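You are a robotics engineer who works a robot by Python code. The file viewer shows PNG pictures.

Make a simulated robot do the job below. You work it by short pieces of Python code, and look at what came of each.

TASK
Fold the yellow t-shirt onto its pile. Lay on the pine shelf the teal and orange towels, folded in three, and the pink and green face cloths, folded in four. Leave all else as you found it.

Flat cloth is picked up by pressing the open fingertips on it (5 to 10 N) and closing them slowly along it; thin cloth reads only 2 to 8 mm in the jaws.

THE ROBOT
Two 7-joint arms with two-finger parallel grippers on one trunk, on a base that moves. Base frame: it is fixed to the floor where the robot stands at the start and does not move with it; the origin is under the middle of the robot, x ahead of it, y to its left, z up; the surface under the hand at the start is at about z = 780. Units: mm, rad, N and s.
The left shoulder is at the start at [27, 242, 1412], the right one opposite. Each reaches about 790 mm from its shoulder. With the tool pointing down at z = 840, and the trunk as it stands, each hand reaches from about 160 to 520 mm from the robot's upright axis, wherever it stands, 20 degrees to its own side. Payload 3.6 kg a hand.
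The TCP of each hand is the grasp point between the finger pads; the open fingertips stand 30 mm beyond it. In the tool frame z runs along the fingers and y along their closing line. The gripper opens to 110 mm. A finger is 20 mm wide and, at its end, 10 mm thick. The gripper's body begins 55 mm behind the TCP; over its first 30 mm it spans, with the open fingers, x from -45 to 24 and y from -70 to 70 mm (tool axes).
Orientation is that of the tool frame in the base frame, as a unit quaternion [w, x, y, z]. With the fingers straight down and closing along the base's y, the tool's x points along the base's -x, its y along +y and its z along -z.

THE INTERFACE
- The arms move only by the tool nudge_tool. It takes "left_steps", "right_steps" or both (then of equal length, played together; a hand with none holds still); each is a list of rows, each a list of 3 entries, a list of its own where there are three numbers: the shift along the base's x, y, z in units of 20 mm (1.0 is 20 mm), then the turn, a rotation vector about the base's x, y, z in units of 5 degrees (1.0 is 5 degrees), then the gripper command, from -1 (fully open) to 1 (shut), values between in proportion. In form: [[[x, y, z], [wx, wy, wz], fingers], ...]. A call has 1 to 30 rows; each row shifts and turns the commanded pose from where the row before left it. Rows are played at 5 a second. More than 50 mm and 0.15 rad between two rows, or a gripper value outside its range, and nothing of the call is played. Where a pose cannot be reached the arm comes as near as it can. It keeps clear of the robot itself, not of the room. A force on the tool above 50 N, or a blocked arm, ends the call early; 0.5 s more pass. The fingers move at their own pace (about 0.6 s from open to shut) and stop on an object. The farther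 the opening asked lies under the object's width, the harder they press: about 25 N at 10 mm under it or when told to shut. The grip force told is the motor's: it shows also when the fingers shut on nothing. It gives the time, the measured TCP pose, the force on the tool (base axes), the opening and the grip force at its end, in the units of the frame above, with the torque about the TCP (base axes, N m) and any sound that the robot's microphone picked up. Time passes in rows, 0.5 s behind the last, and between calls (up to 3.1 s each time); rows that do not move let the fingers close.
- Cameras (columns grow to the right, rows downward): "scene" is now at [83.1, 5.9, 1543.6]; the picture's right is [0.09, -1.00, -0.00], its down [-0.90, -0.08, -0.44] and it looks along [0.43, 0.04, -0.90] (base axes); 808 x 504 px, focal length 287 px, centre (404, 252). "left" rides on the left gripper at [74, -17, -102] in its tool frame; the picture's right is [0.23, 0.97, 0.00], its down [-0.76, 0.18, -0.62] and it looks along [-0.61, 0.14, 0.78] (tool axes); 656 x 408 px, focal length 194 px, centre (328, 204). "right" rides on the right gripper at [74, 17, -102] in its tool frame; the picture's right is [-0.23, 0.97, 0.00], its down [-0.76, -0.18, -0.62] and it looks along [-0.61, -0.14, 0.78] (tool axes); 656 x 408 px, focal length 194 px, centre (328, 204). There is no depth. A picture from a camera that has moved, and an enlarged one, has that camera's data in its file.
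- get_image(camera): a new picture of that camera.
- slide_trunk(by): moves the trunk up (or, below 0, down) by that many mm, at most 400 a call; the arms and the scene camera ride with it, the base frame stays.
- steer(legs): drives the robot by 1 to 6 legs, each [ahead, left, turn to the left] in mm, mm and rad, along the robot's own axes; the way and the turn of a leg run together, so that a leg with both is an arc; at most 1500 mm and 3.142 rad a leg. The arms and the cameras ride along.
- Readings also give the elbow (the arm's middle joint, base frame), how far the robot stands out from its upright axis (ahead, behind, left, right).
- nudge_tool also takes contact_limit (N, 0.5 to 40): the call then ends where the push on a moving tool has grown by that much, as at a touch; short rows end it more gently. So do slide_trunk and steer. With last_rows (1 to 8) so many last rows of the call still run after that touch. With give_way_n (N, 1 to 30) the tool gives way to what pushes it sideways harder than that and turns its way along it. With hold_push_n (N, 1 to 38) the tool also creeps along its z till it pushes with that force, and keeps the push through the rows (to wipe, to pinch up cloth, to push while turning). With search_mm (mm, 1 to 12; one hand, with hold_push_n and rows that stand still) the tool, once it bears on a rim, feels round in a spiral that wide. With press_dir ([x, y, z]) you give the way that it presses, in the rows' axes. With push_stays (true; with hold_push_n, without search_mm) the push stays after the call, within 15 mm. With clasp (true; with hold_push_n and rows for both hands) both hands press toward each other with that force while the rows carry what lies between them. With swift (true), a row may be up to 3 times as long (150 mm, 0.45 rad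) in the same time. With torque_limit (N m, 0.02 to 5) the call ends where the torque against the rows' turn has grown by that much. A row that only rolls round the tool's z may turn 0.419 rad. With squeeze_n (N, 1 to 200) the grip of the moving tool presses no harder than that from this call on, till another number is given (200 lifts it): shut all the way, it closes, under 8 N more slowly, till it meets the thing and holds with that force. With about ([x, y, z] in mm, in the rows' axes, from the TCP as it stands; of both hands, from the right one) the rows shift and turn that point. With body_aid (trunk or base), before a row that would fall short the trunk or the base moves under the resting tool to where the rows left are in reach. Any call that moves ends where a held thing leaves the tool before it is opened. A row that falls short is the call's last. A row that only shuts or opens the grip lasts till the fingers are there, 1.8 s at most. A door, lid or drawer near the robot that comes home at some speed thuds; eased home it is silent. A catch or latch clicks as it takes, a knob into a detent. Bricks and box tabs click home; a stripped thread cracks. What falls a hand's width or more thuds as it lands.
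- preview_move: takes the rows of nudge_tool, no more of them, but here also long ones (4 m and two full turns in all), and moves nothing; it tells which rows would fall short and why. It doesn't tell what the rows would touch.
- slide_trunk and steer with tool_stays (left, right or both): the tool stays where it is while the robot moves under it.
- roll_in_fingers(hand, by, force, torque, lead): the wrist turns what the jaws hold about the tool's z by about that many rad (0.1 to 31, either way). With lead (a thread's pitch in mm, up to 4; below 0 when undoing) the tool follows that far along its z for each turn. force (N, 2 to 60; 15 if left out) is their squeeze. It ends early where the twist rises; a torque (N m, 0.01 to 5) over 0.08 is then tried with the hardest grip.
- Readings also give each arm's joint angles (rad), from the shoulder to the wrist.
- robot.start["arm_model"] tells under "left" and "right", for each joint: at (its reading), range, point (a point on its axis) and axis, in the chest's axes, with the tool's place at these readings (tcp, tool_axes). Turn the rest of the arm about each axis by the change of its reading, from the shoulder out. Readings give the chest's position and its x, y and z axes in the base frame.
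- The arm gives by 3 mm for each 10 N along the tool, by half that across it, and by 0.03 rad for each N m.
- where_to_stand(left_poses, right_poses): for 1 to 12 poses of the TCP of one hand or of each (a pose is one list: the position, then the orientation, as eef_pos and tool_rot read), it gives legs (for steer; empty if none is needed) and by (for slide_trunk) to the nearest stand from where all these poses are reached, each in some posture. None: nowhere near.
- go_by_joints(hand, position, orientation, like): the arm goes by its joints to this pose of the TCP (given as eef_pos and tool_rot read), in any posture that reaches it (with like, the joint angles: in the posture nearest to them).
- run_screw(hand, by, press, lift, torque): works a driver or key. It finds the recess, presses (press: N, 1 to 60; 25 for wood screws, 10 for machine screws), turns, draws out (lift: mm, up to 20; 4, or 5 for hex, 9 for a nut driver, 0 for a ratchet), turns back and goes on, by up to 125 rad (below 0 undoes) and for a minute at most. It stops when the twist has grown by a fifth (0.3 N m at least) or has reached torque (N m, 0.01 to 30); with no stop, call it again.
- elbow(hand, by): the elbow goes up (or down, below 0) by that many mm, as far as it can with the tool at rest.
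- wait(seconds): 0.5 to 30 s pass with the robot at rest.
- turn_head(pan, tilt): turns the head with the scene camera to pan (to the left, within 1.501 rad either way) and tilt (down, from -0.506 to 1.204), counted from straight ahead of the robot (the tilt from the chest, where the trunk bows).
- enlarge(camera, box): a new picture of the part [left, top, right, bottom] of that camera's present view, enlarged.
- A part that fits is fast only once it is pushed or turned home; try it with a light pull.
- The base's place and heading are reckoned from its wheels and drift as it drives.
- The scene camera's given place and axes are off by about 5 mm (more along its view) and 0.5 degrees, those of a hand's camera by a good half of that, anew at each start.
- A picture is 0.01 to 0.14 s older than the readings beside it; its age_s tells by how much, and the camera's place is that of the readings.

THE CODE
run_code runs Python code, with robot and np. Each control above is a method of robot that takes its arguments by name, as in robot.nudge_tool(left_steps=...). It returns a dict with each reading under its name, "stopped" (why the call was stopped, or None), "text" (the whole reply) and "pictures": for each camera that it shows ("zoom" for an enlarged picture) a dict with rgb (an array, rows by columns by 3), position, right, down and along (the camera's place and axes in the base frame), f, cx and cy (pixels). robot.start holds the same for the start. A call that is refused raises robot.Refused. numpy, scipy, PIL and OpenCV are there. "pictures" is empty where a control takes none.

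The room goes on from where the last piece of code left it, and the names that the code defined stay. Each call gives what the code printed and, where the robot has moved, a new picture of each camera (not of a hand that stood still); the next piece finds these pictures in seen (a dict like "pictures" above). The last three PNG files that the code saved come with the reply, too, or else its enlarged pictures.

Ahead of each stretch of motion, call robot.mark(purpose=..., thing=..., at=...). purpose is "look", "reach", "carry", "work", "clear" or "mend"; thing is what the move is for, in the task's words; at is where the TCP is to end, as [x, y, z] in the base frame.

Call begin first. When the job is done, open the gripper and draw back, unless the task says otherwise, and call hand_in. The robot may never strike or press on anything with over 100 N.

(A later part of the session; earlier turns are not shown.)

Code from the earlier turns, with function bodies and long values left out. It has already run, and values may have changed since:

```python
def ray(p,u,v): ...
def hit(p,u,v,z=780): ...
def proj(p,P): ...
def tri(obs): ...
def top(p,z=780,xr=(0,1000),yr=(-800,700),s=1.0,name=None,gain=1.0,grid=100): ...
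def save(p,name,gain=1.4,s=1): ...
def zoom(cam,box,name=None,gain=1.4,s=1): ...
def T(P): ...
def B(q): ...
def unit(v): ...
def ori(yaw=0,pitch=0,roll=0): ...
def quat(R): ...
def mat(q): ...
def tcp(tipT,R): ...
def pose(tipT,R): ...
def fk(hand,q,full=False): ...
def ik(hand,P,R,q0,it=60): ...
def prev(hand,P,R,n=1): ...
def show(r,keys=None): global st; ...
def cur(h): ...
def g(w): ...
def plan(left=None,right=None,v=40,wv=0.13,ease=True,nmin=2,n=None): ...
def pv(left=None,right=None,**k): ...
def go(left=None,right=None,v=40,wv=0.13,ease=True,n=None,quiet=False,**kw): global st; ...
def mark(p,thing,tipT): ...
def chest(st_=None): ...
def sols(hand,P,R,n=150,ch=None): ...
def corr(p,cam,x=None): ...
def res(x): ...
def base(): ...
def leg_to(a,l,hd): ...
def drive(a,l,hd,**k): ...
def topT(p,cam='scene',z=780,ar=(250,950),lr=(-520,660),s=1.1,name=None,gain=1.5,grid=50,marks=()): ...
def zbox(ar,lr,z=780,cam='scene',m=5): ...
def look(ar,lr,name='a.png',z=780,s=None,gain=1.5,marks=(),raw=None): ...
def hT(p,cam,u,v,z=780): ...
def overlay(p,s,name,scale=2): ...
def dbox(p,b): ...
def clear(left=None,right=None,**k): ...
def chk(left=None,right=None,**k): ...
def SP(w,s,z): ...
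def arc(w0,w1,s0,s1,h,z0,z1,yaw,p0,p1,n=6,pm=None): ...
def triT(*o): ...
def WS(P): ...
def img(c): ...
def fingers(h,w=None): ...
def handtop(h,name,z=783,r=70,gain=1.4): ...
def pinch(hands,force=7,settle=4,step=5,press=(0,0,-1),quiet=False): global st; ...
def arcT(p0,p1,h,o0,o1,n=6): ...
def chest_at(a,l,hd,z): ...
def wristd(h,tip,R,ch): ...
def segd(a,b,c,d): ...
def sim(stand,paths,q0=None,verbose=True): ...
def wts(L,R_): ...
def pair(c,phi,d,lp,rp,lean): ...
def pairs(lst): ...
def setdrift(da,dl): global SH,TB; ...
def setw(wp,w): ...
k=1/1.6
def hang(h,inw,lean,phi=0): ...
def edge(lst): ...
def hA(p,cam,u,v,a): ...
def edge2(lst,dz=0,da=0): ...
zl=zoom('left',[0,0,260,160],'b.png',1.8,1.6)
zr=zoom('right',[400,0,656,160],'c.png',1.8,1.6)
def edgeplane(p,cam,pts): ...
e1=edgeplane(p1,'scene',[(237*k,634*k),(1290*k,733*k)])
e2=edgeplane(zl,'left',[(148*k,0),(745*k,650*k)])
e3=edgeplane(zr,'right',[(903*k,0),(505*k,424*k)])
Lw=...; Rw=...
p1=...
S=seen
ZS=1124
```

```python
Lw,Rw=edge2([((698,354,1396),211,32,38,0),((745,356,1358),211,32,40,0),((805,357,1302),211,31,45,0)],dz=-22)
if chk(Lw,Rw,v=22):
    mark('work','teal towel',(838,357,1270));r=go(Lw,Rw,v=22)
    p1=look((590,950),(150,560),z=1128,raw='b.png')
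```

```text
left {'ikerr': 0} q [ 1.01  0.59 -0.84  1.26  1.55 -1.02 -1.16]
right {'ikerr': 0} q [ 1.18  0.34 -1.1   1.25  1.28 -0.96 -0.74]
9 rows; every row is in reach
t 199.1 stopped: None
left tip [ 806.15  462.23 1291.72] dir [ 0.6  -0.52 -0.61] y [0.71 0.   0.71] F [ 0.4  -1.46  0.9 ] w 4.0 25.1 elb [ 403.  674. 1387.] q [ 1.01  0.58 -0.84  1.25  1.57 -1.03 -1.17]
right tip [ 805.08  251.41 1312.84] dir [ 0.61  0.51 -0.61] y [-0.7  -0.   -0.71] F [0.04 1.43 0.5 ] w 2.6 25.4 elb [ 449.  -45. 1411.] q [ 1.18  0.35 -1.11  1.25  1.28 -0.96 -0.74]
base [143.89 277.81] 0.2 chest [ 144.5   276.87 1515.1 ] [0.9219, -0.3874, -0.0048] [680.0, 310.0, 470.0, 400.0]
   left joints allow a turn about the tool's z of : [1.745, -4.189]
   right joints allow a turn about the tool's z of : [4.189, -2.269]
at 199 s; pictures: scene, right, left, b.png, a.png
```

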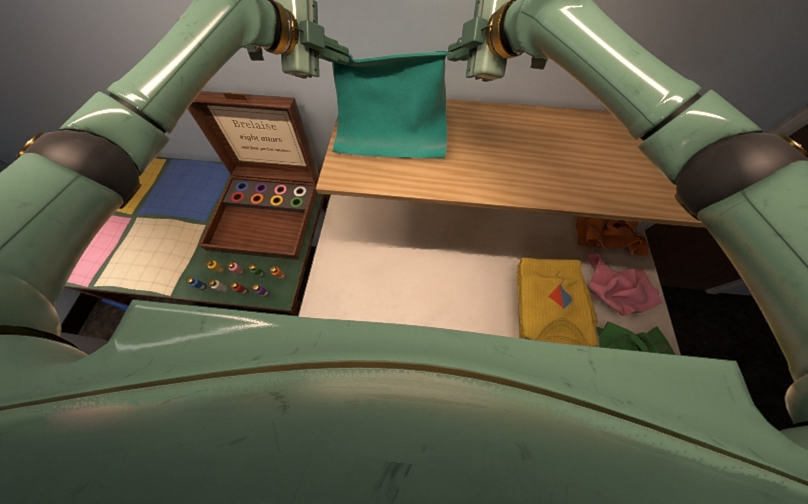

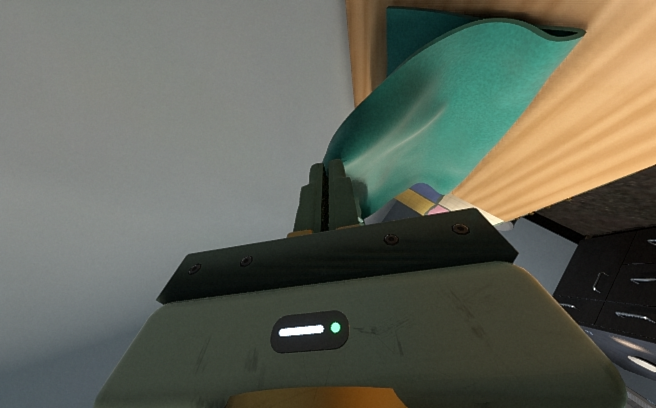

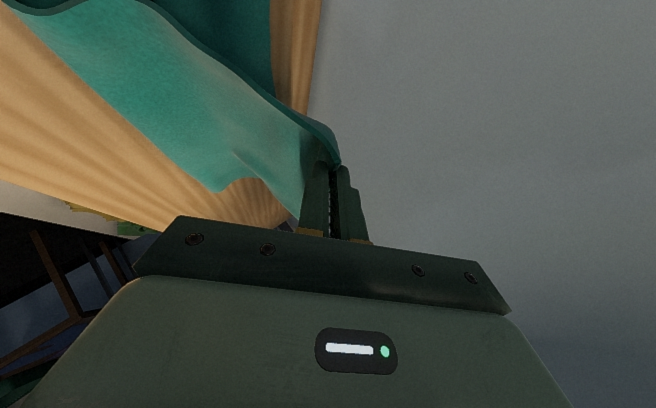

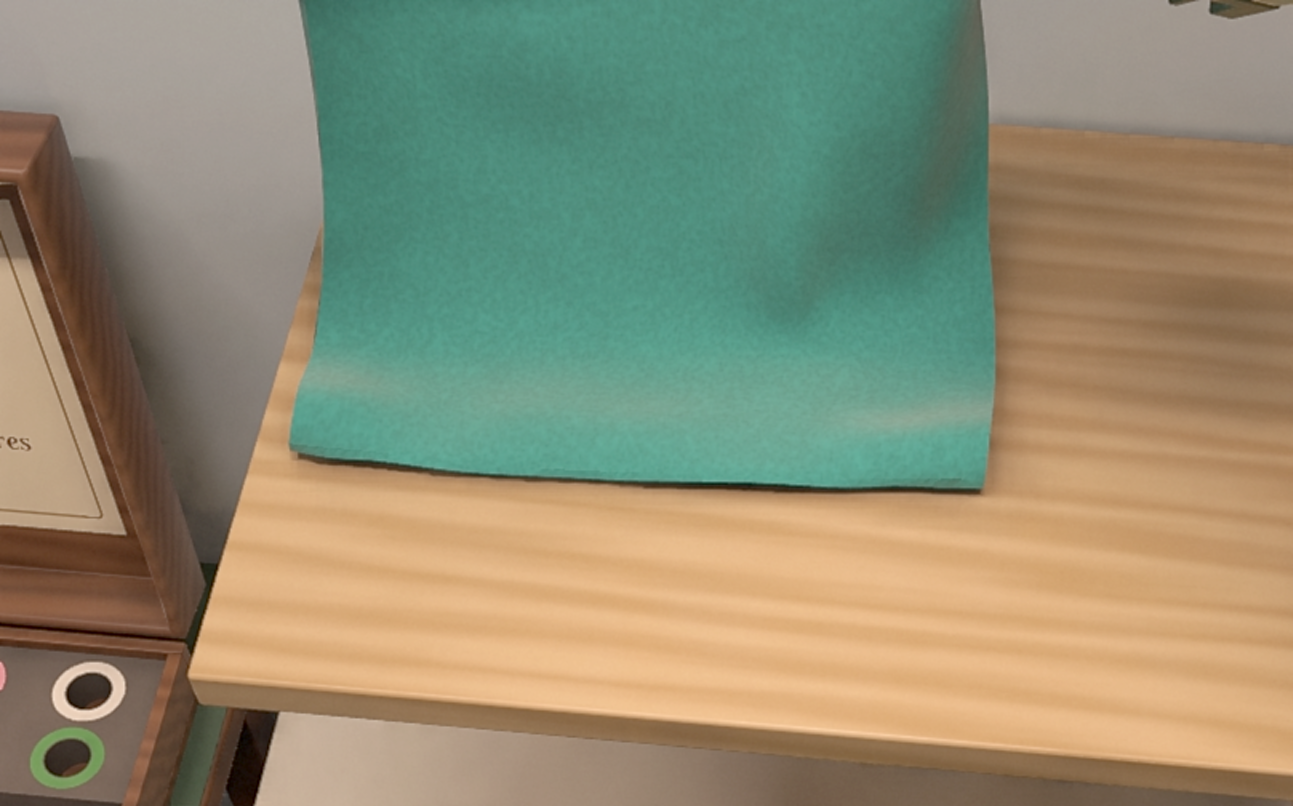

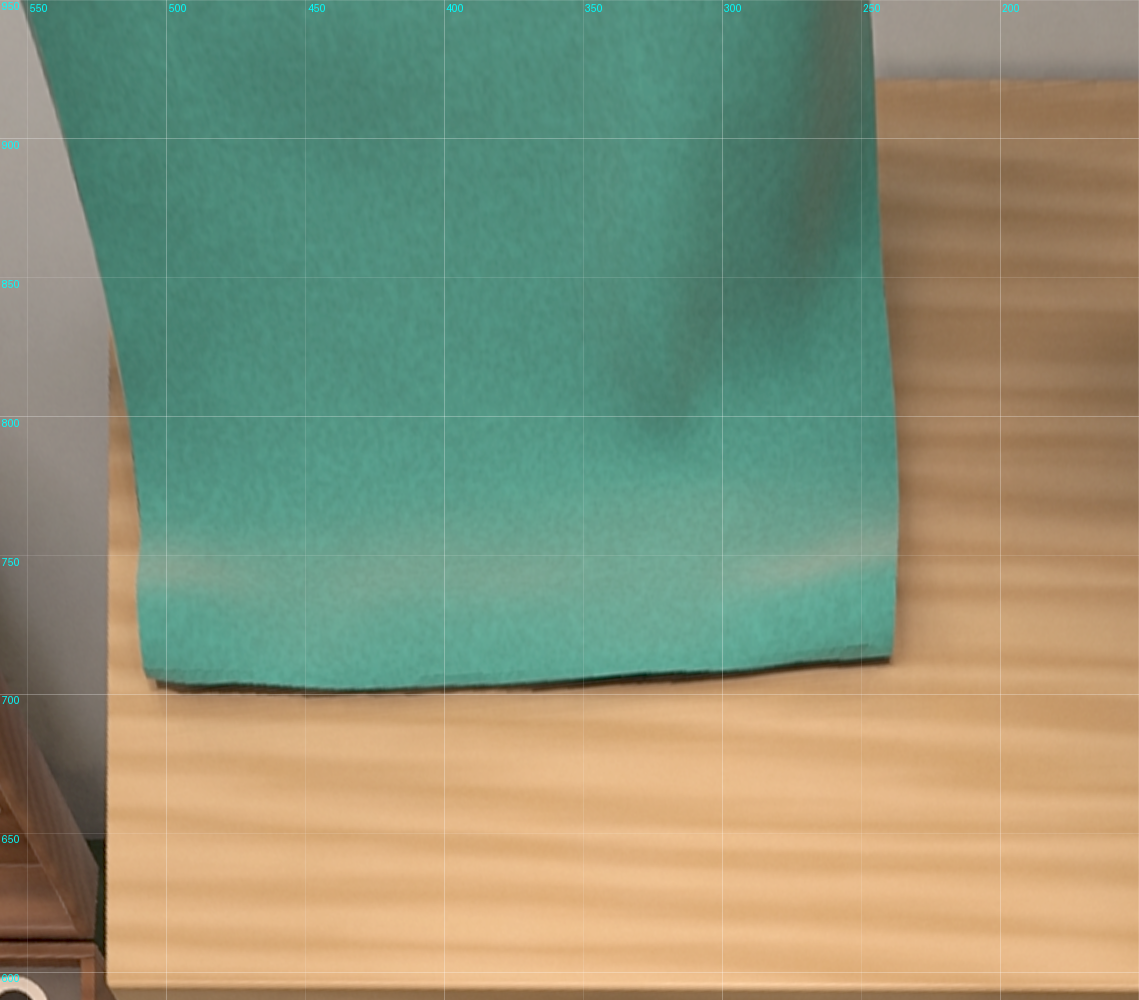

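```python
S=seen
def hL(p,cam,u,v,l):
    o,d=ray(corr(p,cam),u,v);o=T(o);d=T(d);return o+d*(l-o[1])/d[1]
print('end',hT(S['right'],'right',387,8,ZS),hT(S['right'],'right',387,77,ZS),hT(S['left'],'left',270,2,ZS),hT(S['left'],'left',274,95,ZS))
print('fold',hT(S['right'],'right',584,33,ZS+3),hT(S['left'],'left',222,191,ZS+3))
pts=[(584,33),(565,40),(540,32),(515,20),(480,22),(440,38),(400,65),(365,100),(340,130),(328,155)]
P=np.array([hL(S['right'],'right',u,v,l) for (u,v),l in zip(pts,np.linspace(238,246,len(pts)))]);print(P,np.linalg.norm(np.diff(P,axis=0),axis=1).sum())
zr=zoom('right',[310,0,610,190],'a.png',1.6,2)
```

```text
end [ 871.27  250.95 1124.  ] [ 863.81  327.53 1124.  ] [ 864.07  473.39 1124.  ] [ 861.51  370.5  1124.  ]
fold [ 707.76  241.73 1127.  ] [ 727.61  196.19 1127.  ]
[[ 708.62  238.   1133.86]
 [ 716.07  238.89 1142.5 ]
 [ 732.74  239.78 1137.6 ]
 [ 753.1   240.67 1127.89]
 [ 775.83  241.56 1135.71]
 [ 796.24  242.44 1161.87]
 [ 810.64  243.33 1201.01]
 [ 816.13  244.22 1245.65]
 [ 817.03  245.11 1280.14]
 [ 811.56  246.   1303.81]] 254.17776842326424
at 199 s; pictures: a.png
```

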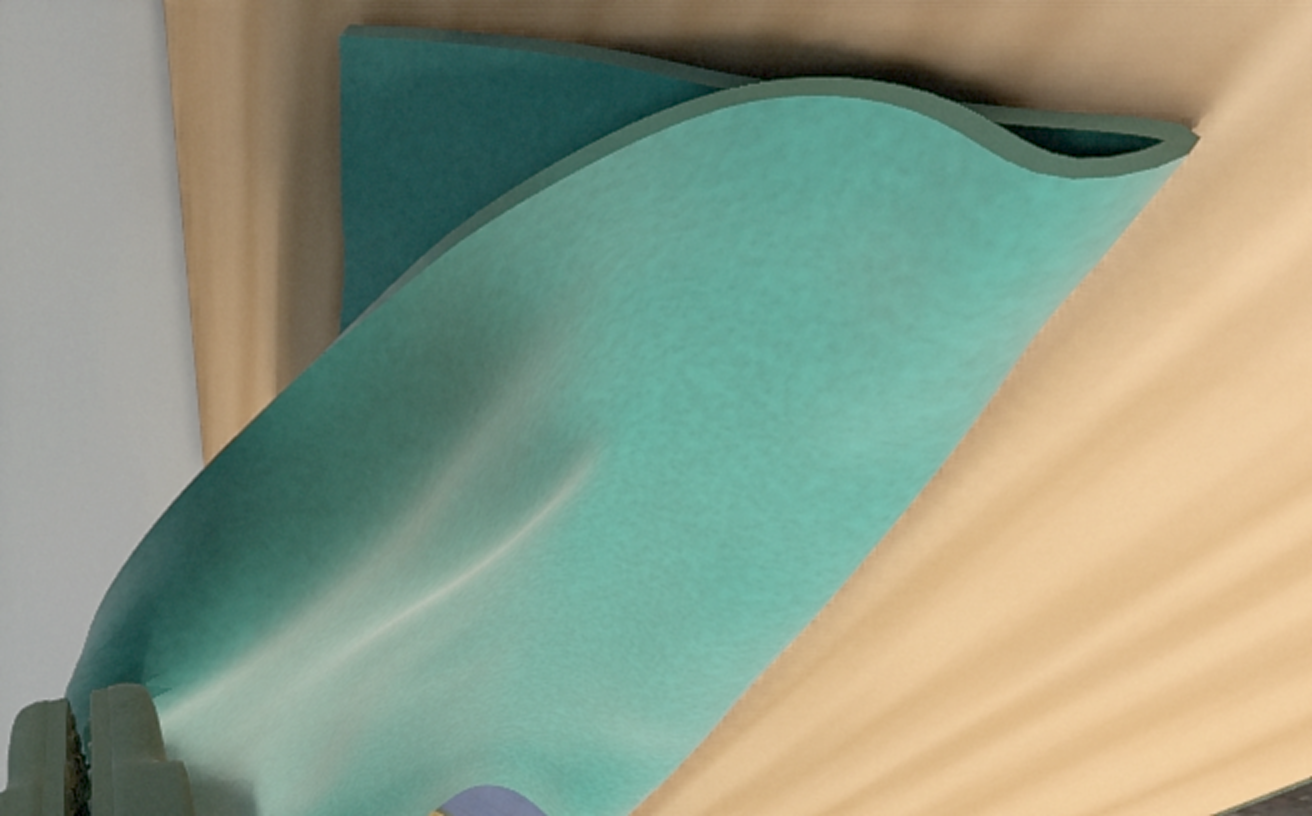

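```python
Lw,Rw=edge2([((782,357,1360),211,31,44,0),((772,357,1398),211,31,44,0),((810,357,1378),211,31,46,0),((842,357,1342),211,30,50,0),((842,357,1312),211,30,50,0)],dz=-22)
if chk(Lw,Rw,v=18):
    mark('mend','teal towel',(842,357,1312));r=go(Lw,Rw,v=18)
    p1=look((590,950),(150,560),z=1126)
    zr=zoom('right',[310,0,610,190],'b.png',1.6,2)
```

```text
left {'ikerr': 0} q [ 1.05  0.5  -0.81  1.09  1.52 -0.95 -1.32]
right {'ikerr': 0} q [ 1.21  0.26 -1.09  1.07  1.25 -0.85 -0.89]
14 rows; every row is in reach
t 202.4 stopped: None
left tip [ 841.02  462.46 1300.89] dir [ 0.66 -0.49 -0.56] y [ 0.65 -0.    0.76] F [ 0.47 -1.87  0.9 ] w 4.0 24.9 elb [ 419.  651. 1391.] q [ 1.05  0.5  -0.81  1.1   1.51 -0.96 -1.3 ]
right tip [ 841.69  251.76 1322.77] dir [ 0.66  0.5  -0.56] y [-0.64 -0.   -0.76] F [0.23 1.51 0.3 ] w 2.6 25.5 elb [ 457.  -21. 1418.] q [ 1.21  0.27 -1.08  1.07  1.25 -0.86 -0.89]
base [143.89 277.81] 0.2 chest [ 144.65  277.04 1515.1 ] [0.9219, -0.3874, -0.0049] [710.0, 310.0, 450.0, 380.0]
   left joints allow a turn about the tool's z of : [1.571, -4.363]
   right joints allow a turn about the tool's z of : [4.538, -2.094]
at 203 s; pictures: scene, right, left, a.png, b.png
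```

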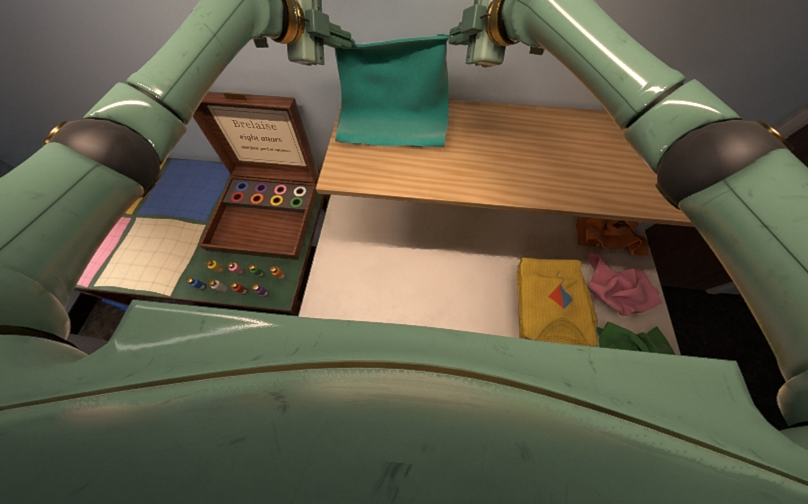

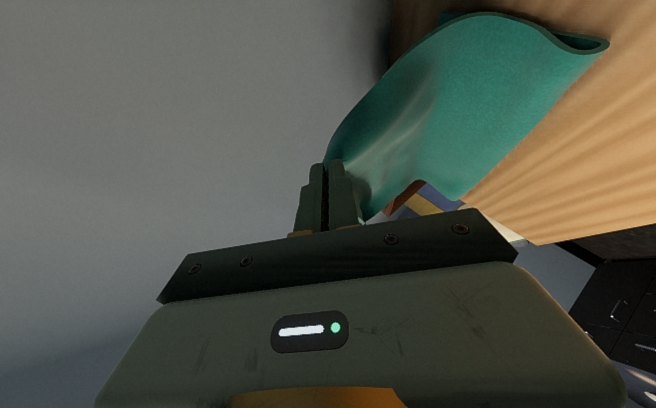

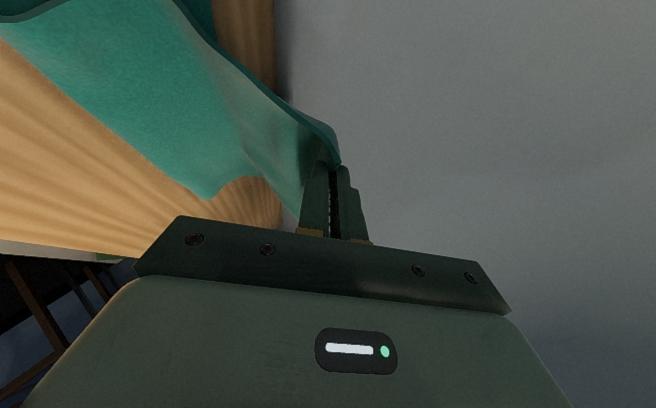

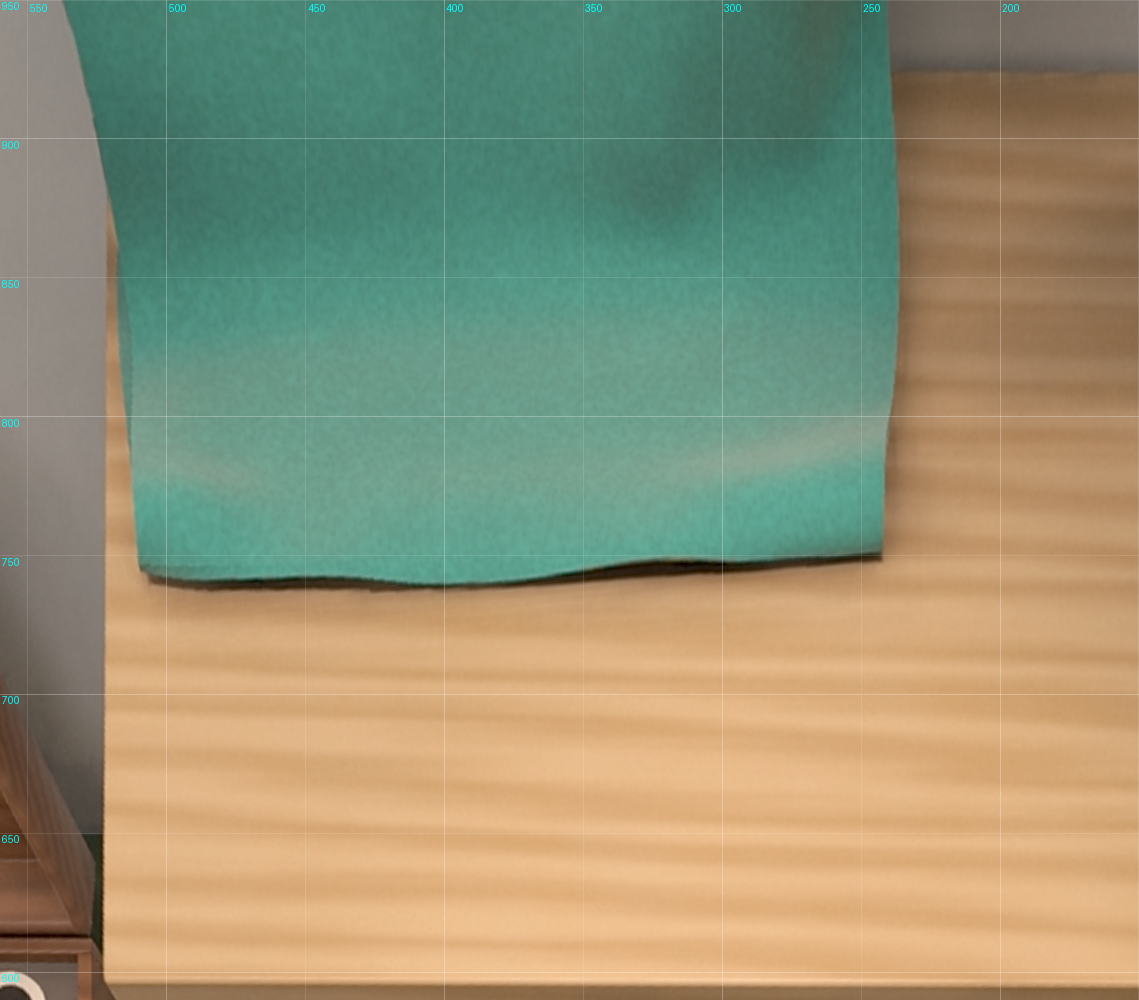

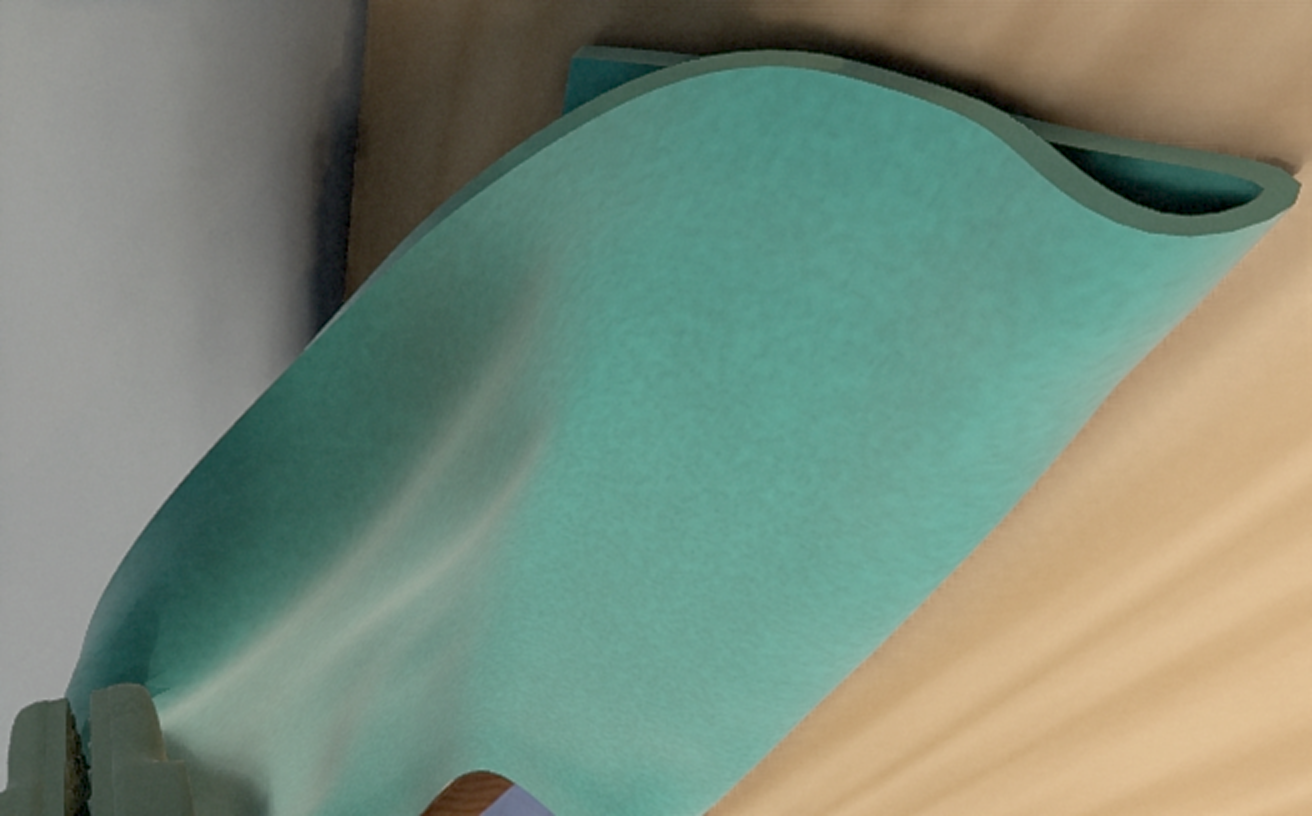

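```python
S=seen
print('end',hT(zr,'right',577/2,52/2,ZS),hT(S['left'],'left',212,2,ZS),hT(S['left'],'left',218,45,ZS))
print('fold',hT(zr,'right',1298/2,185/2,ZS+3))
pts=[(1298,190),(1250,218),(1180,226),(1100,195),(1020,130),(920,85),(780,58),(660,80),(540,145),(420,235),(300,352),(180,490),(100,605),(75,690)]
P=np.array([hL(zr,'right',u/2,v/2,l) for (u,v),l in zip(pts,np.linspace(241,247,len(pts)))]);print(P,np.linalg.norm(np.diff(P,axis=0),axis=1).sum())
```

```text
end [ 870.15  250.56 1124.  ] [ 864.17  478.21 1124.  ] [ 858.69  446.06 1124.  ]
fold [ 742.7   245.06 1127.  ]
[[ 743.11  241.   1135.6 ]
 [ 745.95  241.46 1143.22]
 [ 753.04  241.92 1147.74]
 [ 765.35  242.38 1144.28]
 [ 782.45  242.85 1132.34]
 [ 802.05  243.31 1125.44]
 [ 827.91  243.77 1125.18]
 [ 845.17  244.23 1137.96]
 [ 855.89  244.69 1163.44]
 [ 862.3   245.15 1195.55]
 [ 863.91  245.62 1233.24]
 [ 861.97  246.08 1273.37]
 [ 857.2   246.54 1302.63]
 [ 848.56  247.   1319.23]] 305.02365021151263
at 203 s; pictures: none, as the robot has not moved
```

```python
def edge3(lst):
    L=[];R_=[]
    for c,d,inw,lean,da,dz in lst:
        l,r_=edge2([(c,d,inw,lean,0)],dz=dz,da=da);L+=l;R_+=r_
    return L,R_
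Lw,Rw=edge3([((862,358,1290),211,29,52,0,-22),((860,359,1270),211,29,52,2,-22),((840,360,1246),211,28,50,6,-20),((806,361,1205),211,27,45,12,-16),((782,362,1168),211,26,40,18,-8),((772,362,1147),211,25,37,22,-2)])
if chk(Lw,Rw,v=18):
    mark('work','teal towel',(772,362,1147));r=go(Lw,Rw,v=18)
    p1=look((590,950),(150,560),z=1134,raw='c.png')
    zr=zoom('right',[180,30,480,220],'b.png',1.6,2)
```

```text
left {'body_sh': 35, 'tip_sh': 24, 'ikerr': 0} q [ 0.86  0.5  -0.89  1.09  1.4  -0.91 -1.2 ]
right {'body_sh': 37, 'tip_sh': 26, 'ikerr': 0} q [ 0.95  0.27 -1.17  1.15  1.05 -0.87 -0.65]
14 rows; every row is in reach
t 206.0 stopped: None
left tip [ 783.3   466.92 1147.81] dir [ 0.55 -0.43 -0.71] y [0.79 0.   0.61] F [ 1.53 -2.07  3.9 ] w 4.0 24.9 elb [ 387.  649. 1340.] q [ 0.85  0.5  -0.87  1.1   1.4  -0.9  -1.22]
right tip [ 761.1   256.59 1148.92] dir [ 0.55  0.43 -0.72] y [-0.8   0.   -0.61] F [1.33 1.98 2.5 ] w 2.6 25.0 elb [ 420.  -22. 1342.] q [ 0.94  0.27 -1.15  1.16  1.03 -0.87 -0.65]
base [144.02 277.75] 0.2 chest [ 144.28  276.89 1515.2 ] [0.9219, -0.3875, -0.0046] [660.0, 310.0, 450.0, 380.0]
   left joints allow a turn about the tool's z of : [1.745, -4.363]
   right joints allow a turn about the tool's z of : [4.014, -3.84]
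at 206 s; pictures: scene, right, left, c.png, a.png, b.png
```

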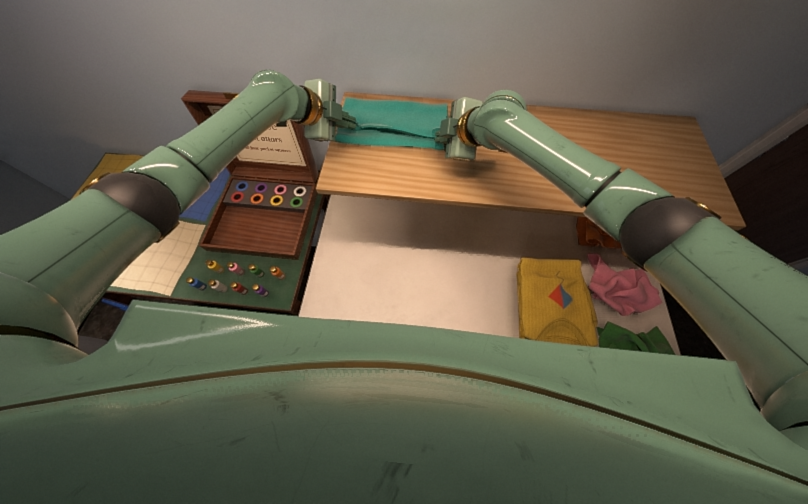

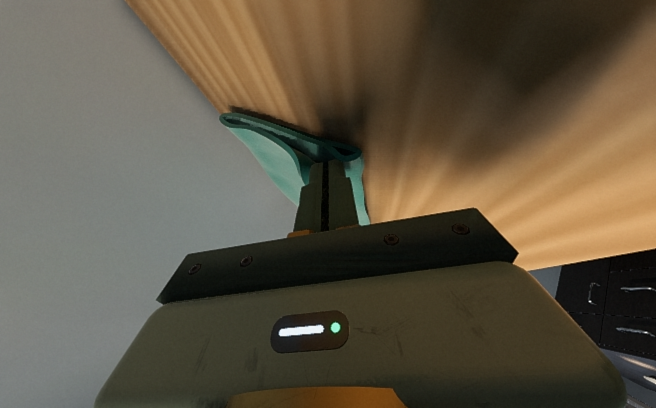

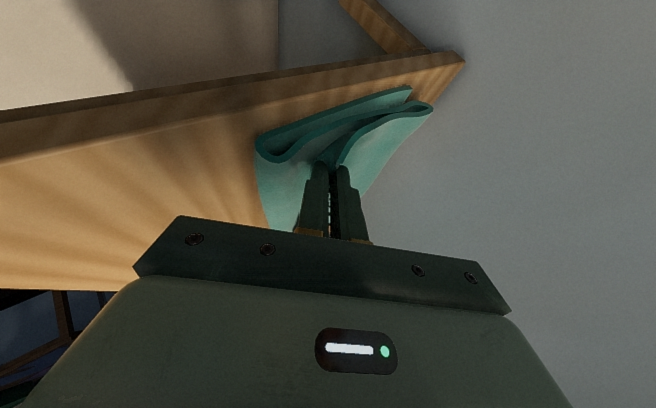

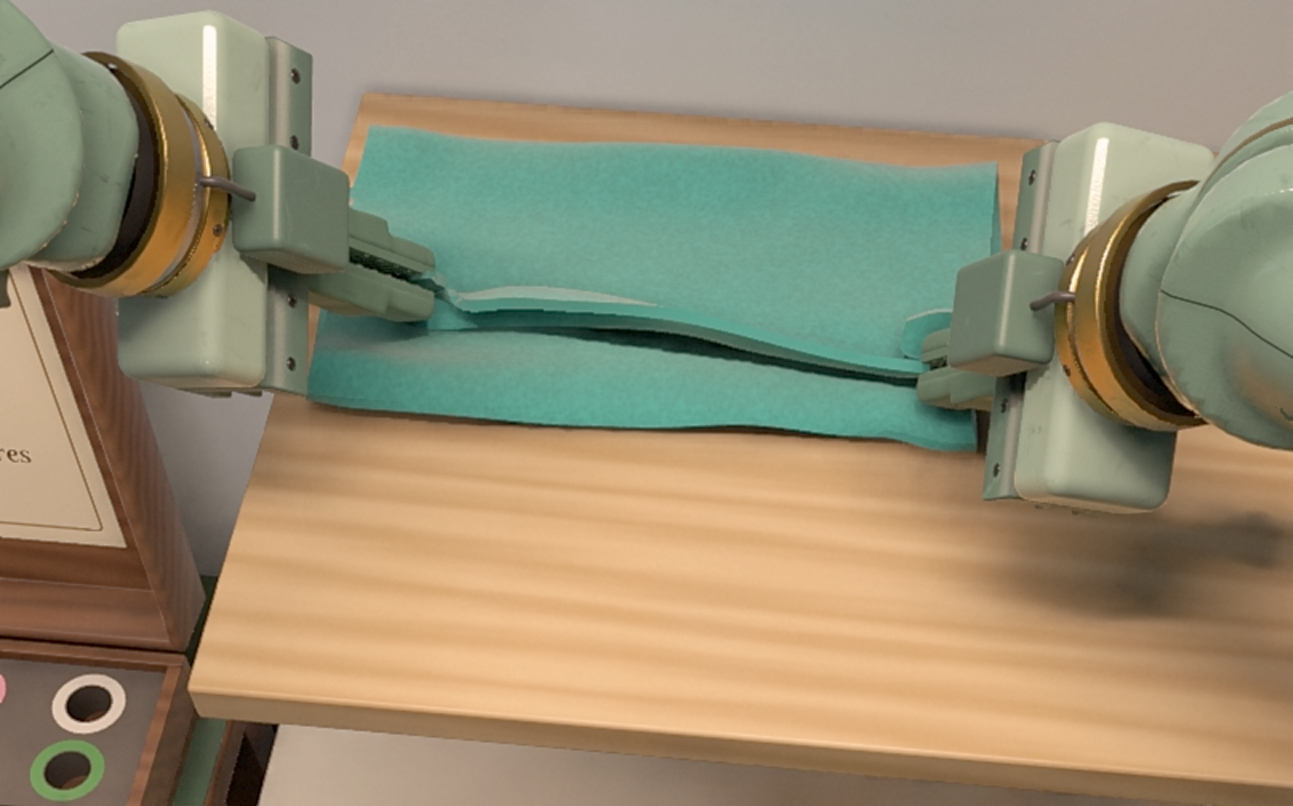

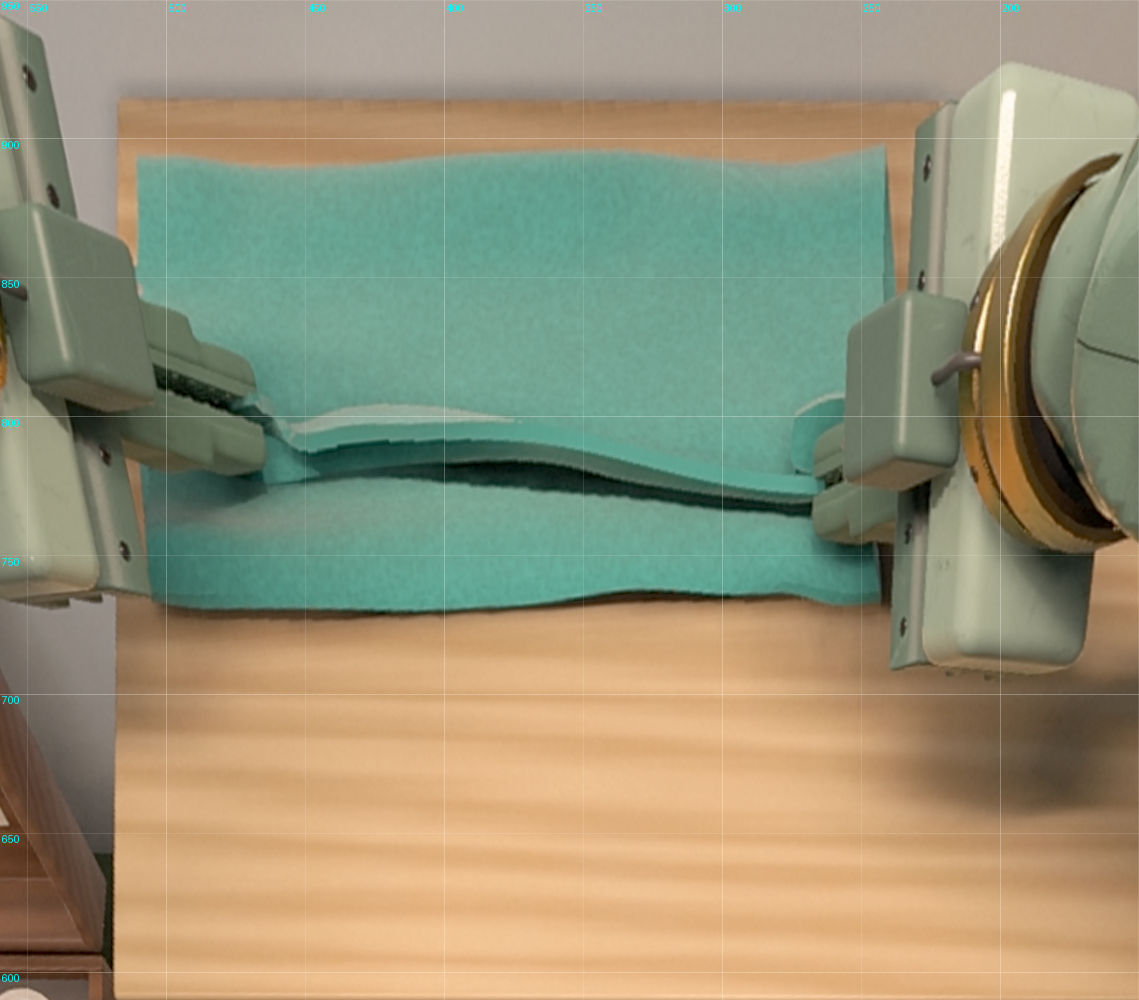

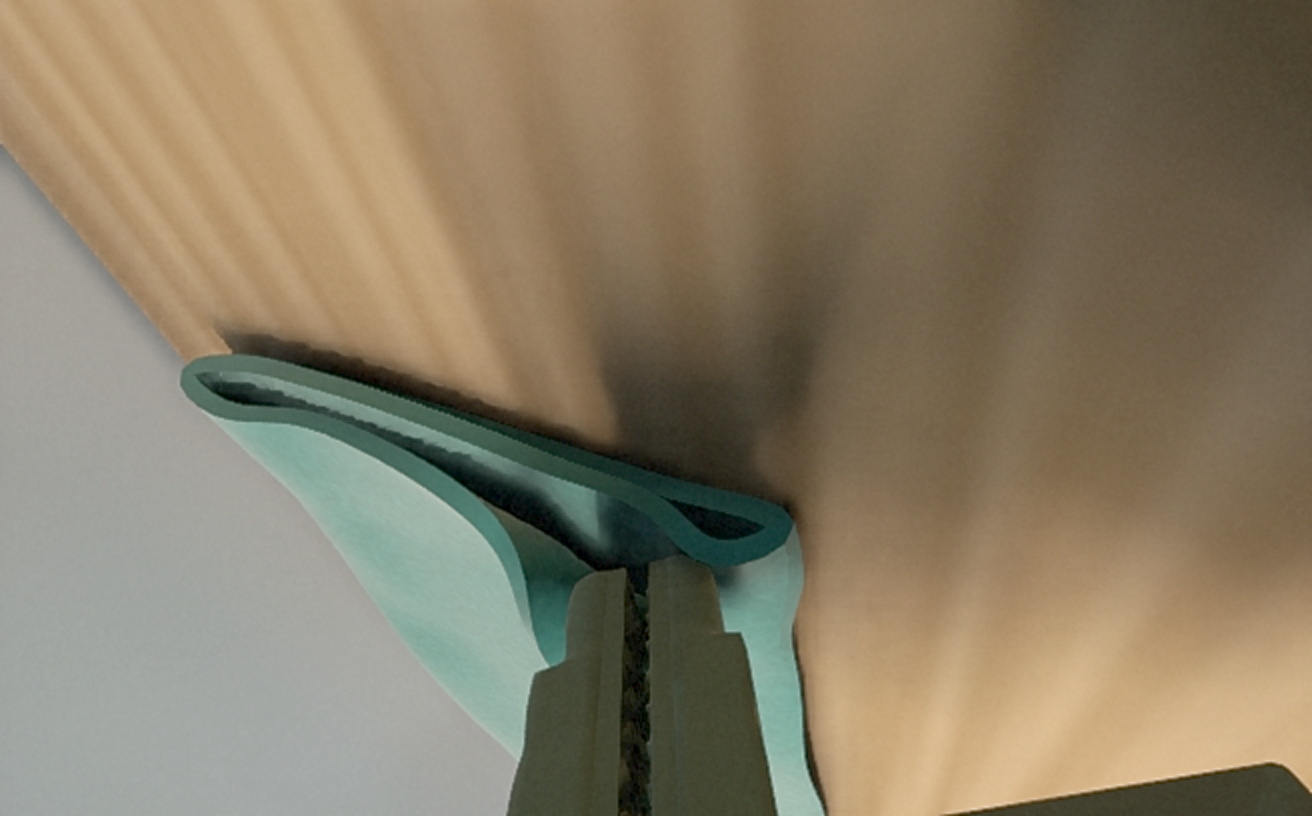

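```python
SH=[np.array([594,-400,1106.]),np.array([925,522,1128.])];ZS=1131
Lw,Rw=edge3([((762,362,1154),211,25,37,20,0)])
r=go(Lw,Rw,n=2,quiet=True)
mark('clear','teal towel',(640,362,1250))
Lw,Rw=edge3([((760,362,1159),213,25,37,20,0)])
r=go(setw(Lw,20),setw(Rw,20),n=2,quiet=True)
Lw,Rw=edge3([((738,362,1158),225,25,37,18,0),((700,350,1190),280,25,37,10,0),((560,330,1250),340,25,35,0,0)])
if chk(Lw,Rw,v=30):
    r=go(Lw,Rw,v=30)
    p1=look((590,950),(150,560),z=1139,raw='c.png')
```

```text
left {'body_sh': 42, 'tip_sh': 30, 'ikerr': 0} q [ 0.54  1.21 -0.79  2.26  1.28 -1.05 -0.46]
right {'body_sh': 41, 'tip_sh': 30, 'ikerr': 0} q [ 0.78  0.9  -1.07  2.3   1.1  -1.33 -0.05]
10 rows; every row is in reach
t 210.1 stopped: None
left tip [ 560.19  499.34 1250.88] dir [ 0.52 -0.42 -0.74] y [0.82 0.   0.58] F [0.46 0.2  0.5 ] w 20.0 0.1 elb [ 248.  804. 1417.] q [ 0.57  1.22 -0.82  2.27  1.27 -1.04 -0.43]
right tip [ 559.87  159.12 1250.53] dir [ 0.52  0.42 -0.74] y [-0.82  0.   -0.57] F [0.18 0.08 0.6 ] w 19.6 0.1 elb [ 327. -196. 1378.] q [ 0.81  0.92 -1.09  2.3   1.09 -1.32 -0.04]
base [143.89 277.81] 0.2 chest [ 144.6   276.91 1514.7 ] [0.9219, -0.3875, -0.0049] [440.0, 310.0, 600.0, 540.0]
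   left joints allow a turn about the tool's z of : [2.618, -3.491]
   right joints allow a turn about the tool's z of : [3.491, -3.142]
at 210 s; pictures: scene, right, left, c.png, a.png
```

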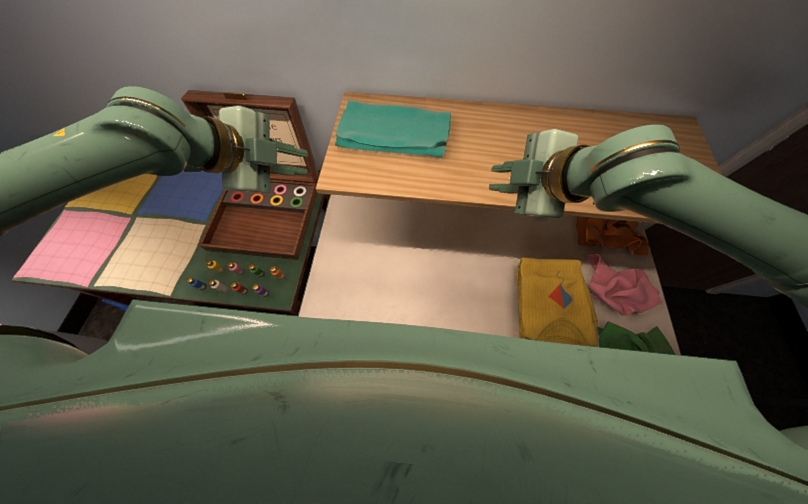

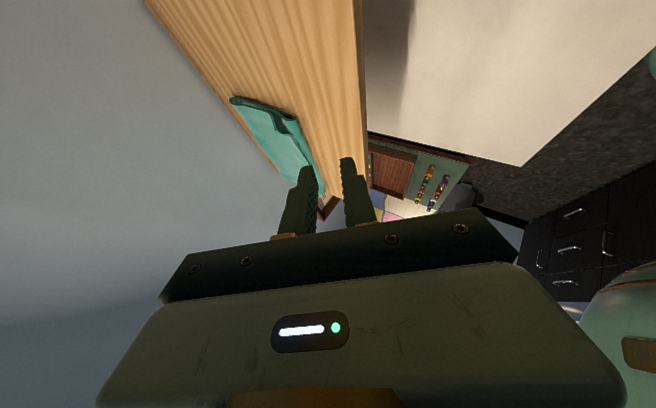

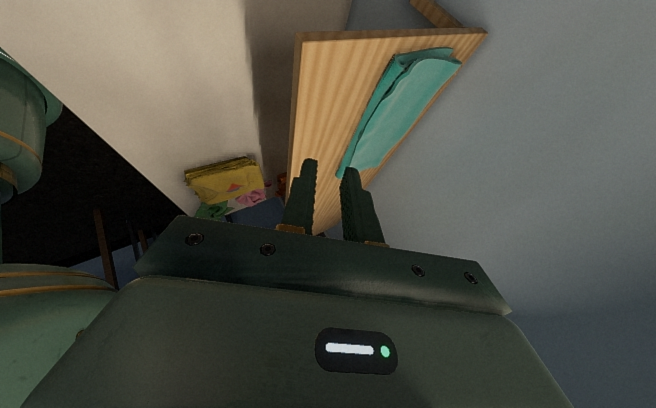

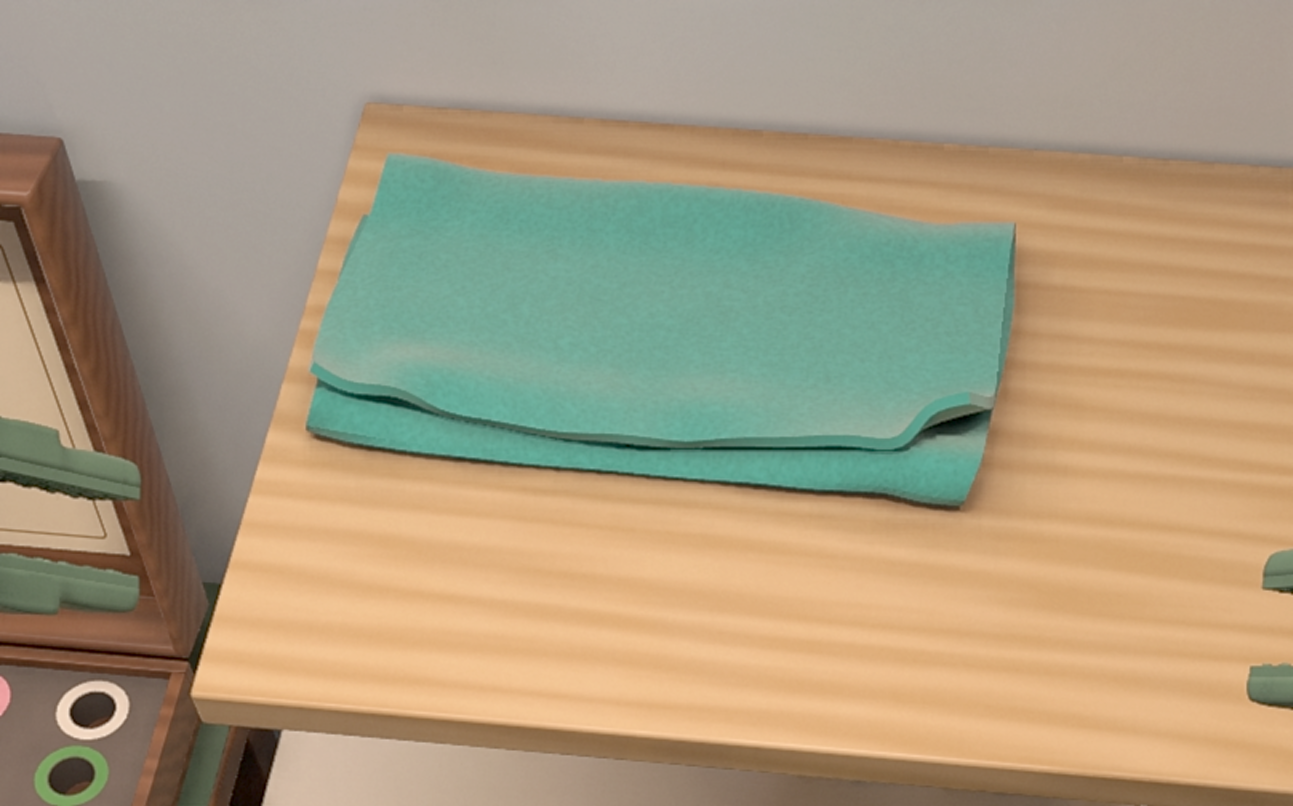

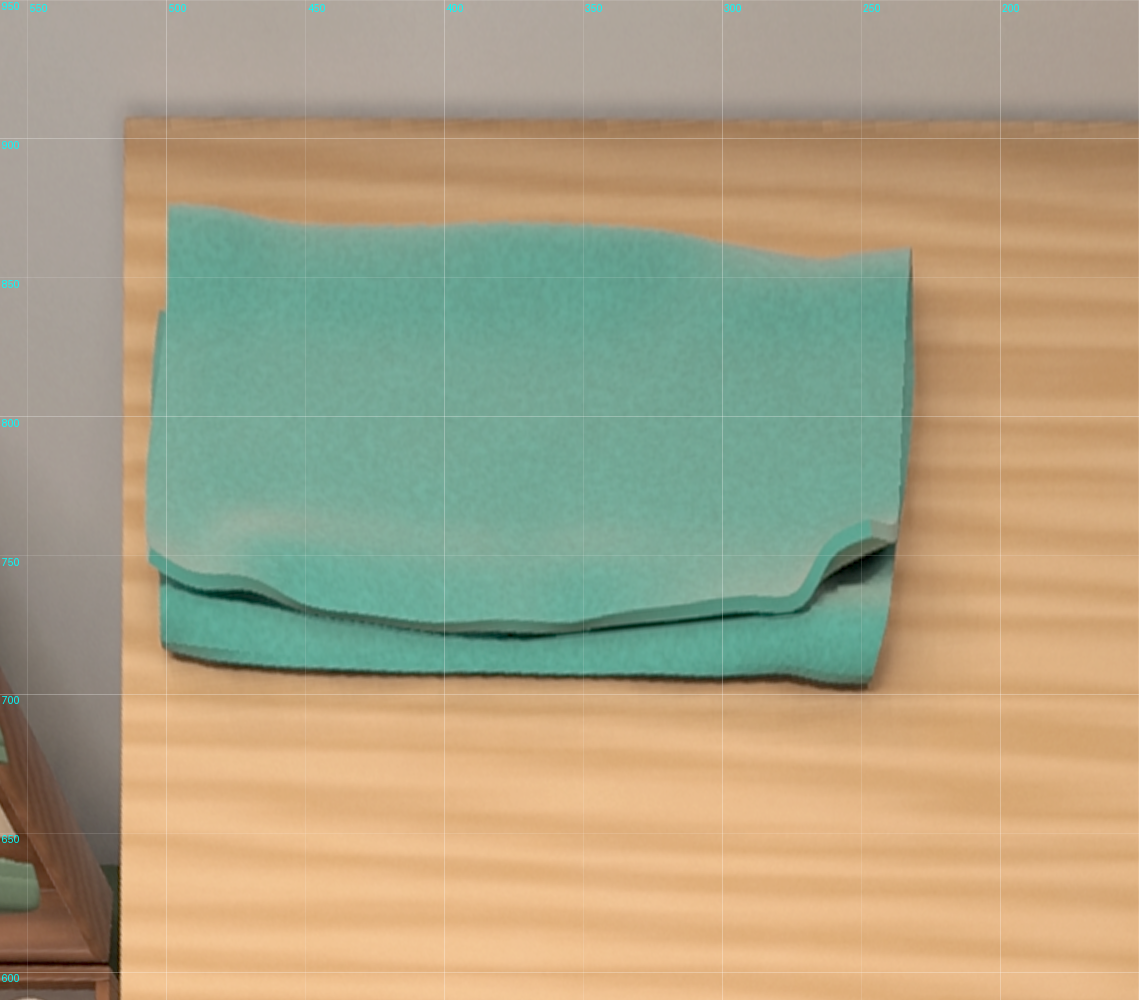

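```python
mark('reach','orange towel',(890,-263,785))
Lw=[((570,470,1275),ori(-15,30),36)];Rw=[((565,110,1275),ori(153,-38),30)]
if chk(Lw,Rw):
    r=go(Lw,Rw,quiet=True)
    r=drive(105,-120,12)
    for h in('left','right'):print(h,cur(h)[0])
```

```text
left {'ikerr': 0} q [ 0.81  0.86 -0.87  2.28  1.46 -1.92  1.47]
right {'ikerr': 0} q [ 1.35  0.61 -1.58  2.23  1.67 -2.42 -0.22]
13 rows; every row is in reach
t 216.5 stopped: None
left tip [ 486.17  155.01 1274.65] dir [ 0.5  -0.04 -0.87] y [ 0.07  1.   -0.  ] F [ 0.26 -0.11  0.5 ] w 36.0 0.0 elb [ 200.  375. 1379.] q [ 0.82  0.87 -0.88  2.28  1.46 -1.9   1.46]
right tip [ 553.61 -198.47 1274.86] dir [ 0.59 -0.16 -0.79] y [-0.26 -0.96  0.  ] F [-0.03  0.32  0.4 ] w 28.6 0.2 elb [ 469. -449. 1457.] q [ 1.36  0.6  -1.59  2.23  1.67 -2.41 -0.22]
base [ 106.26 -119.81] 11.8 chest [ 108.14 -119.88 1514.9 ] [0.9808, -0.195, -0.005] [440.0, 310.0, 540.0, 450.0]
left [ 486.17  155.01 1274.65]
right [ 553.61 -198.47 1274.86]
at 217 s; pictures: scene, right, left
```

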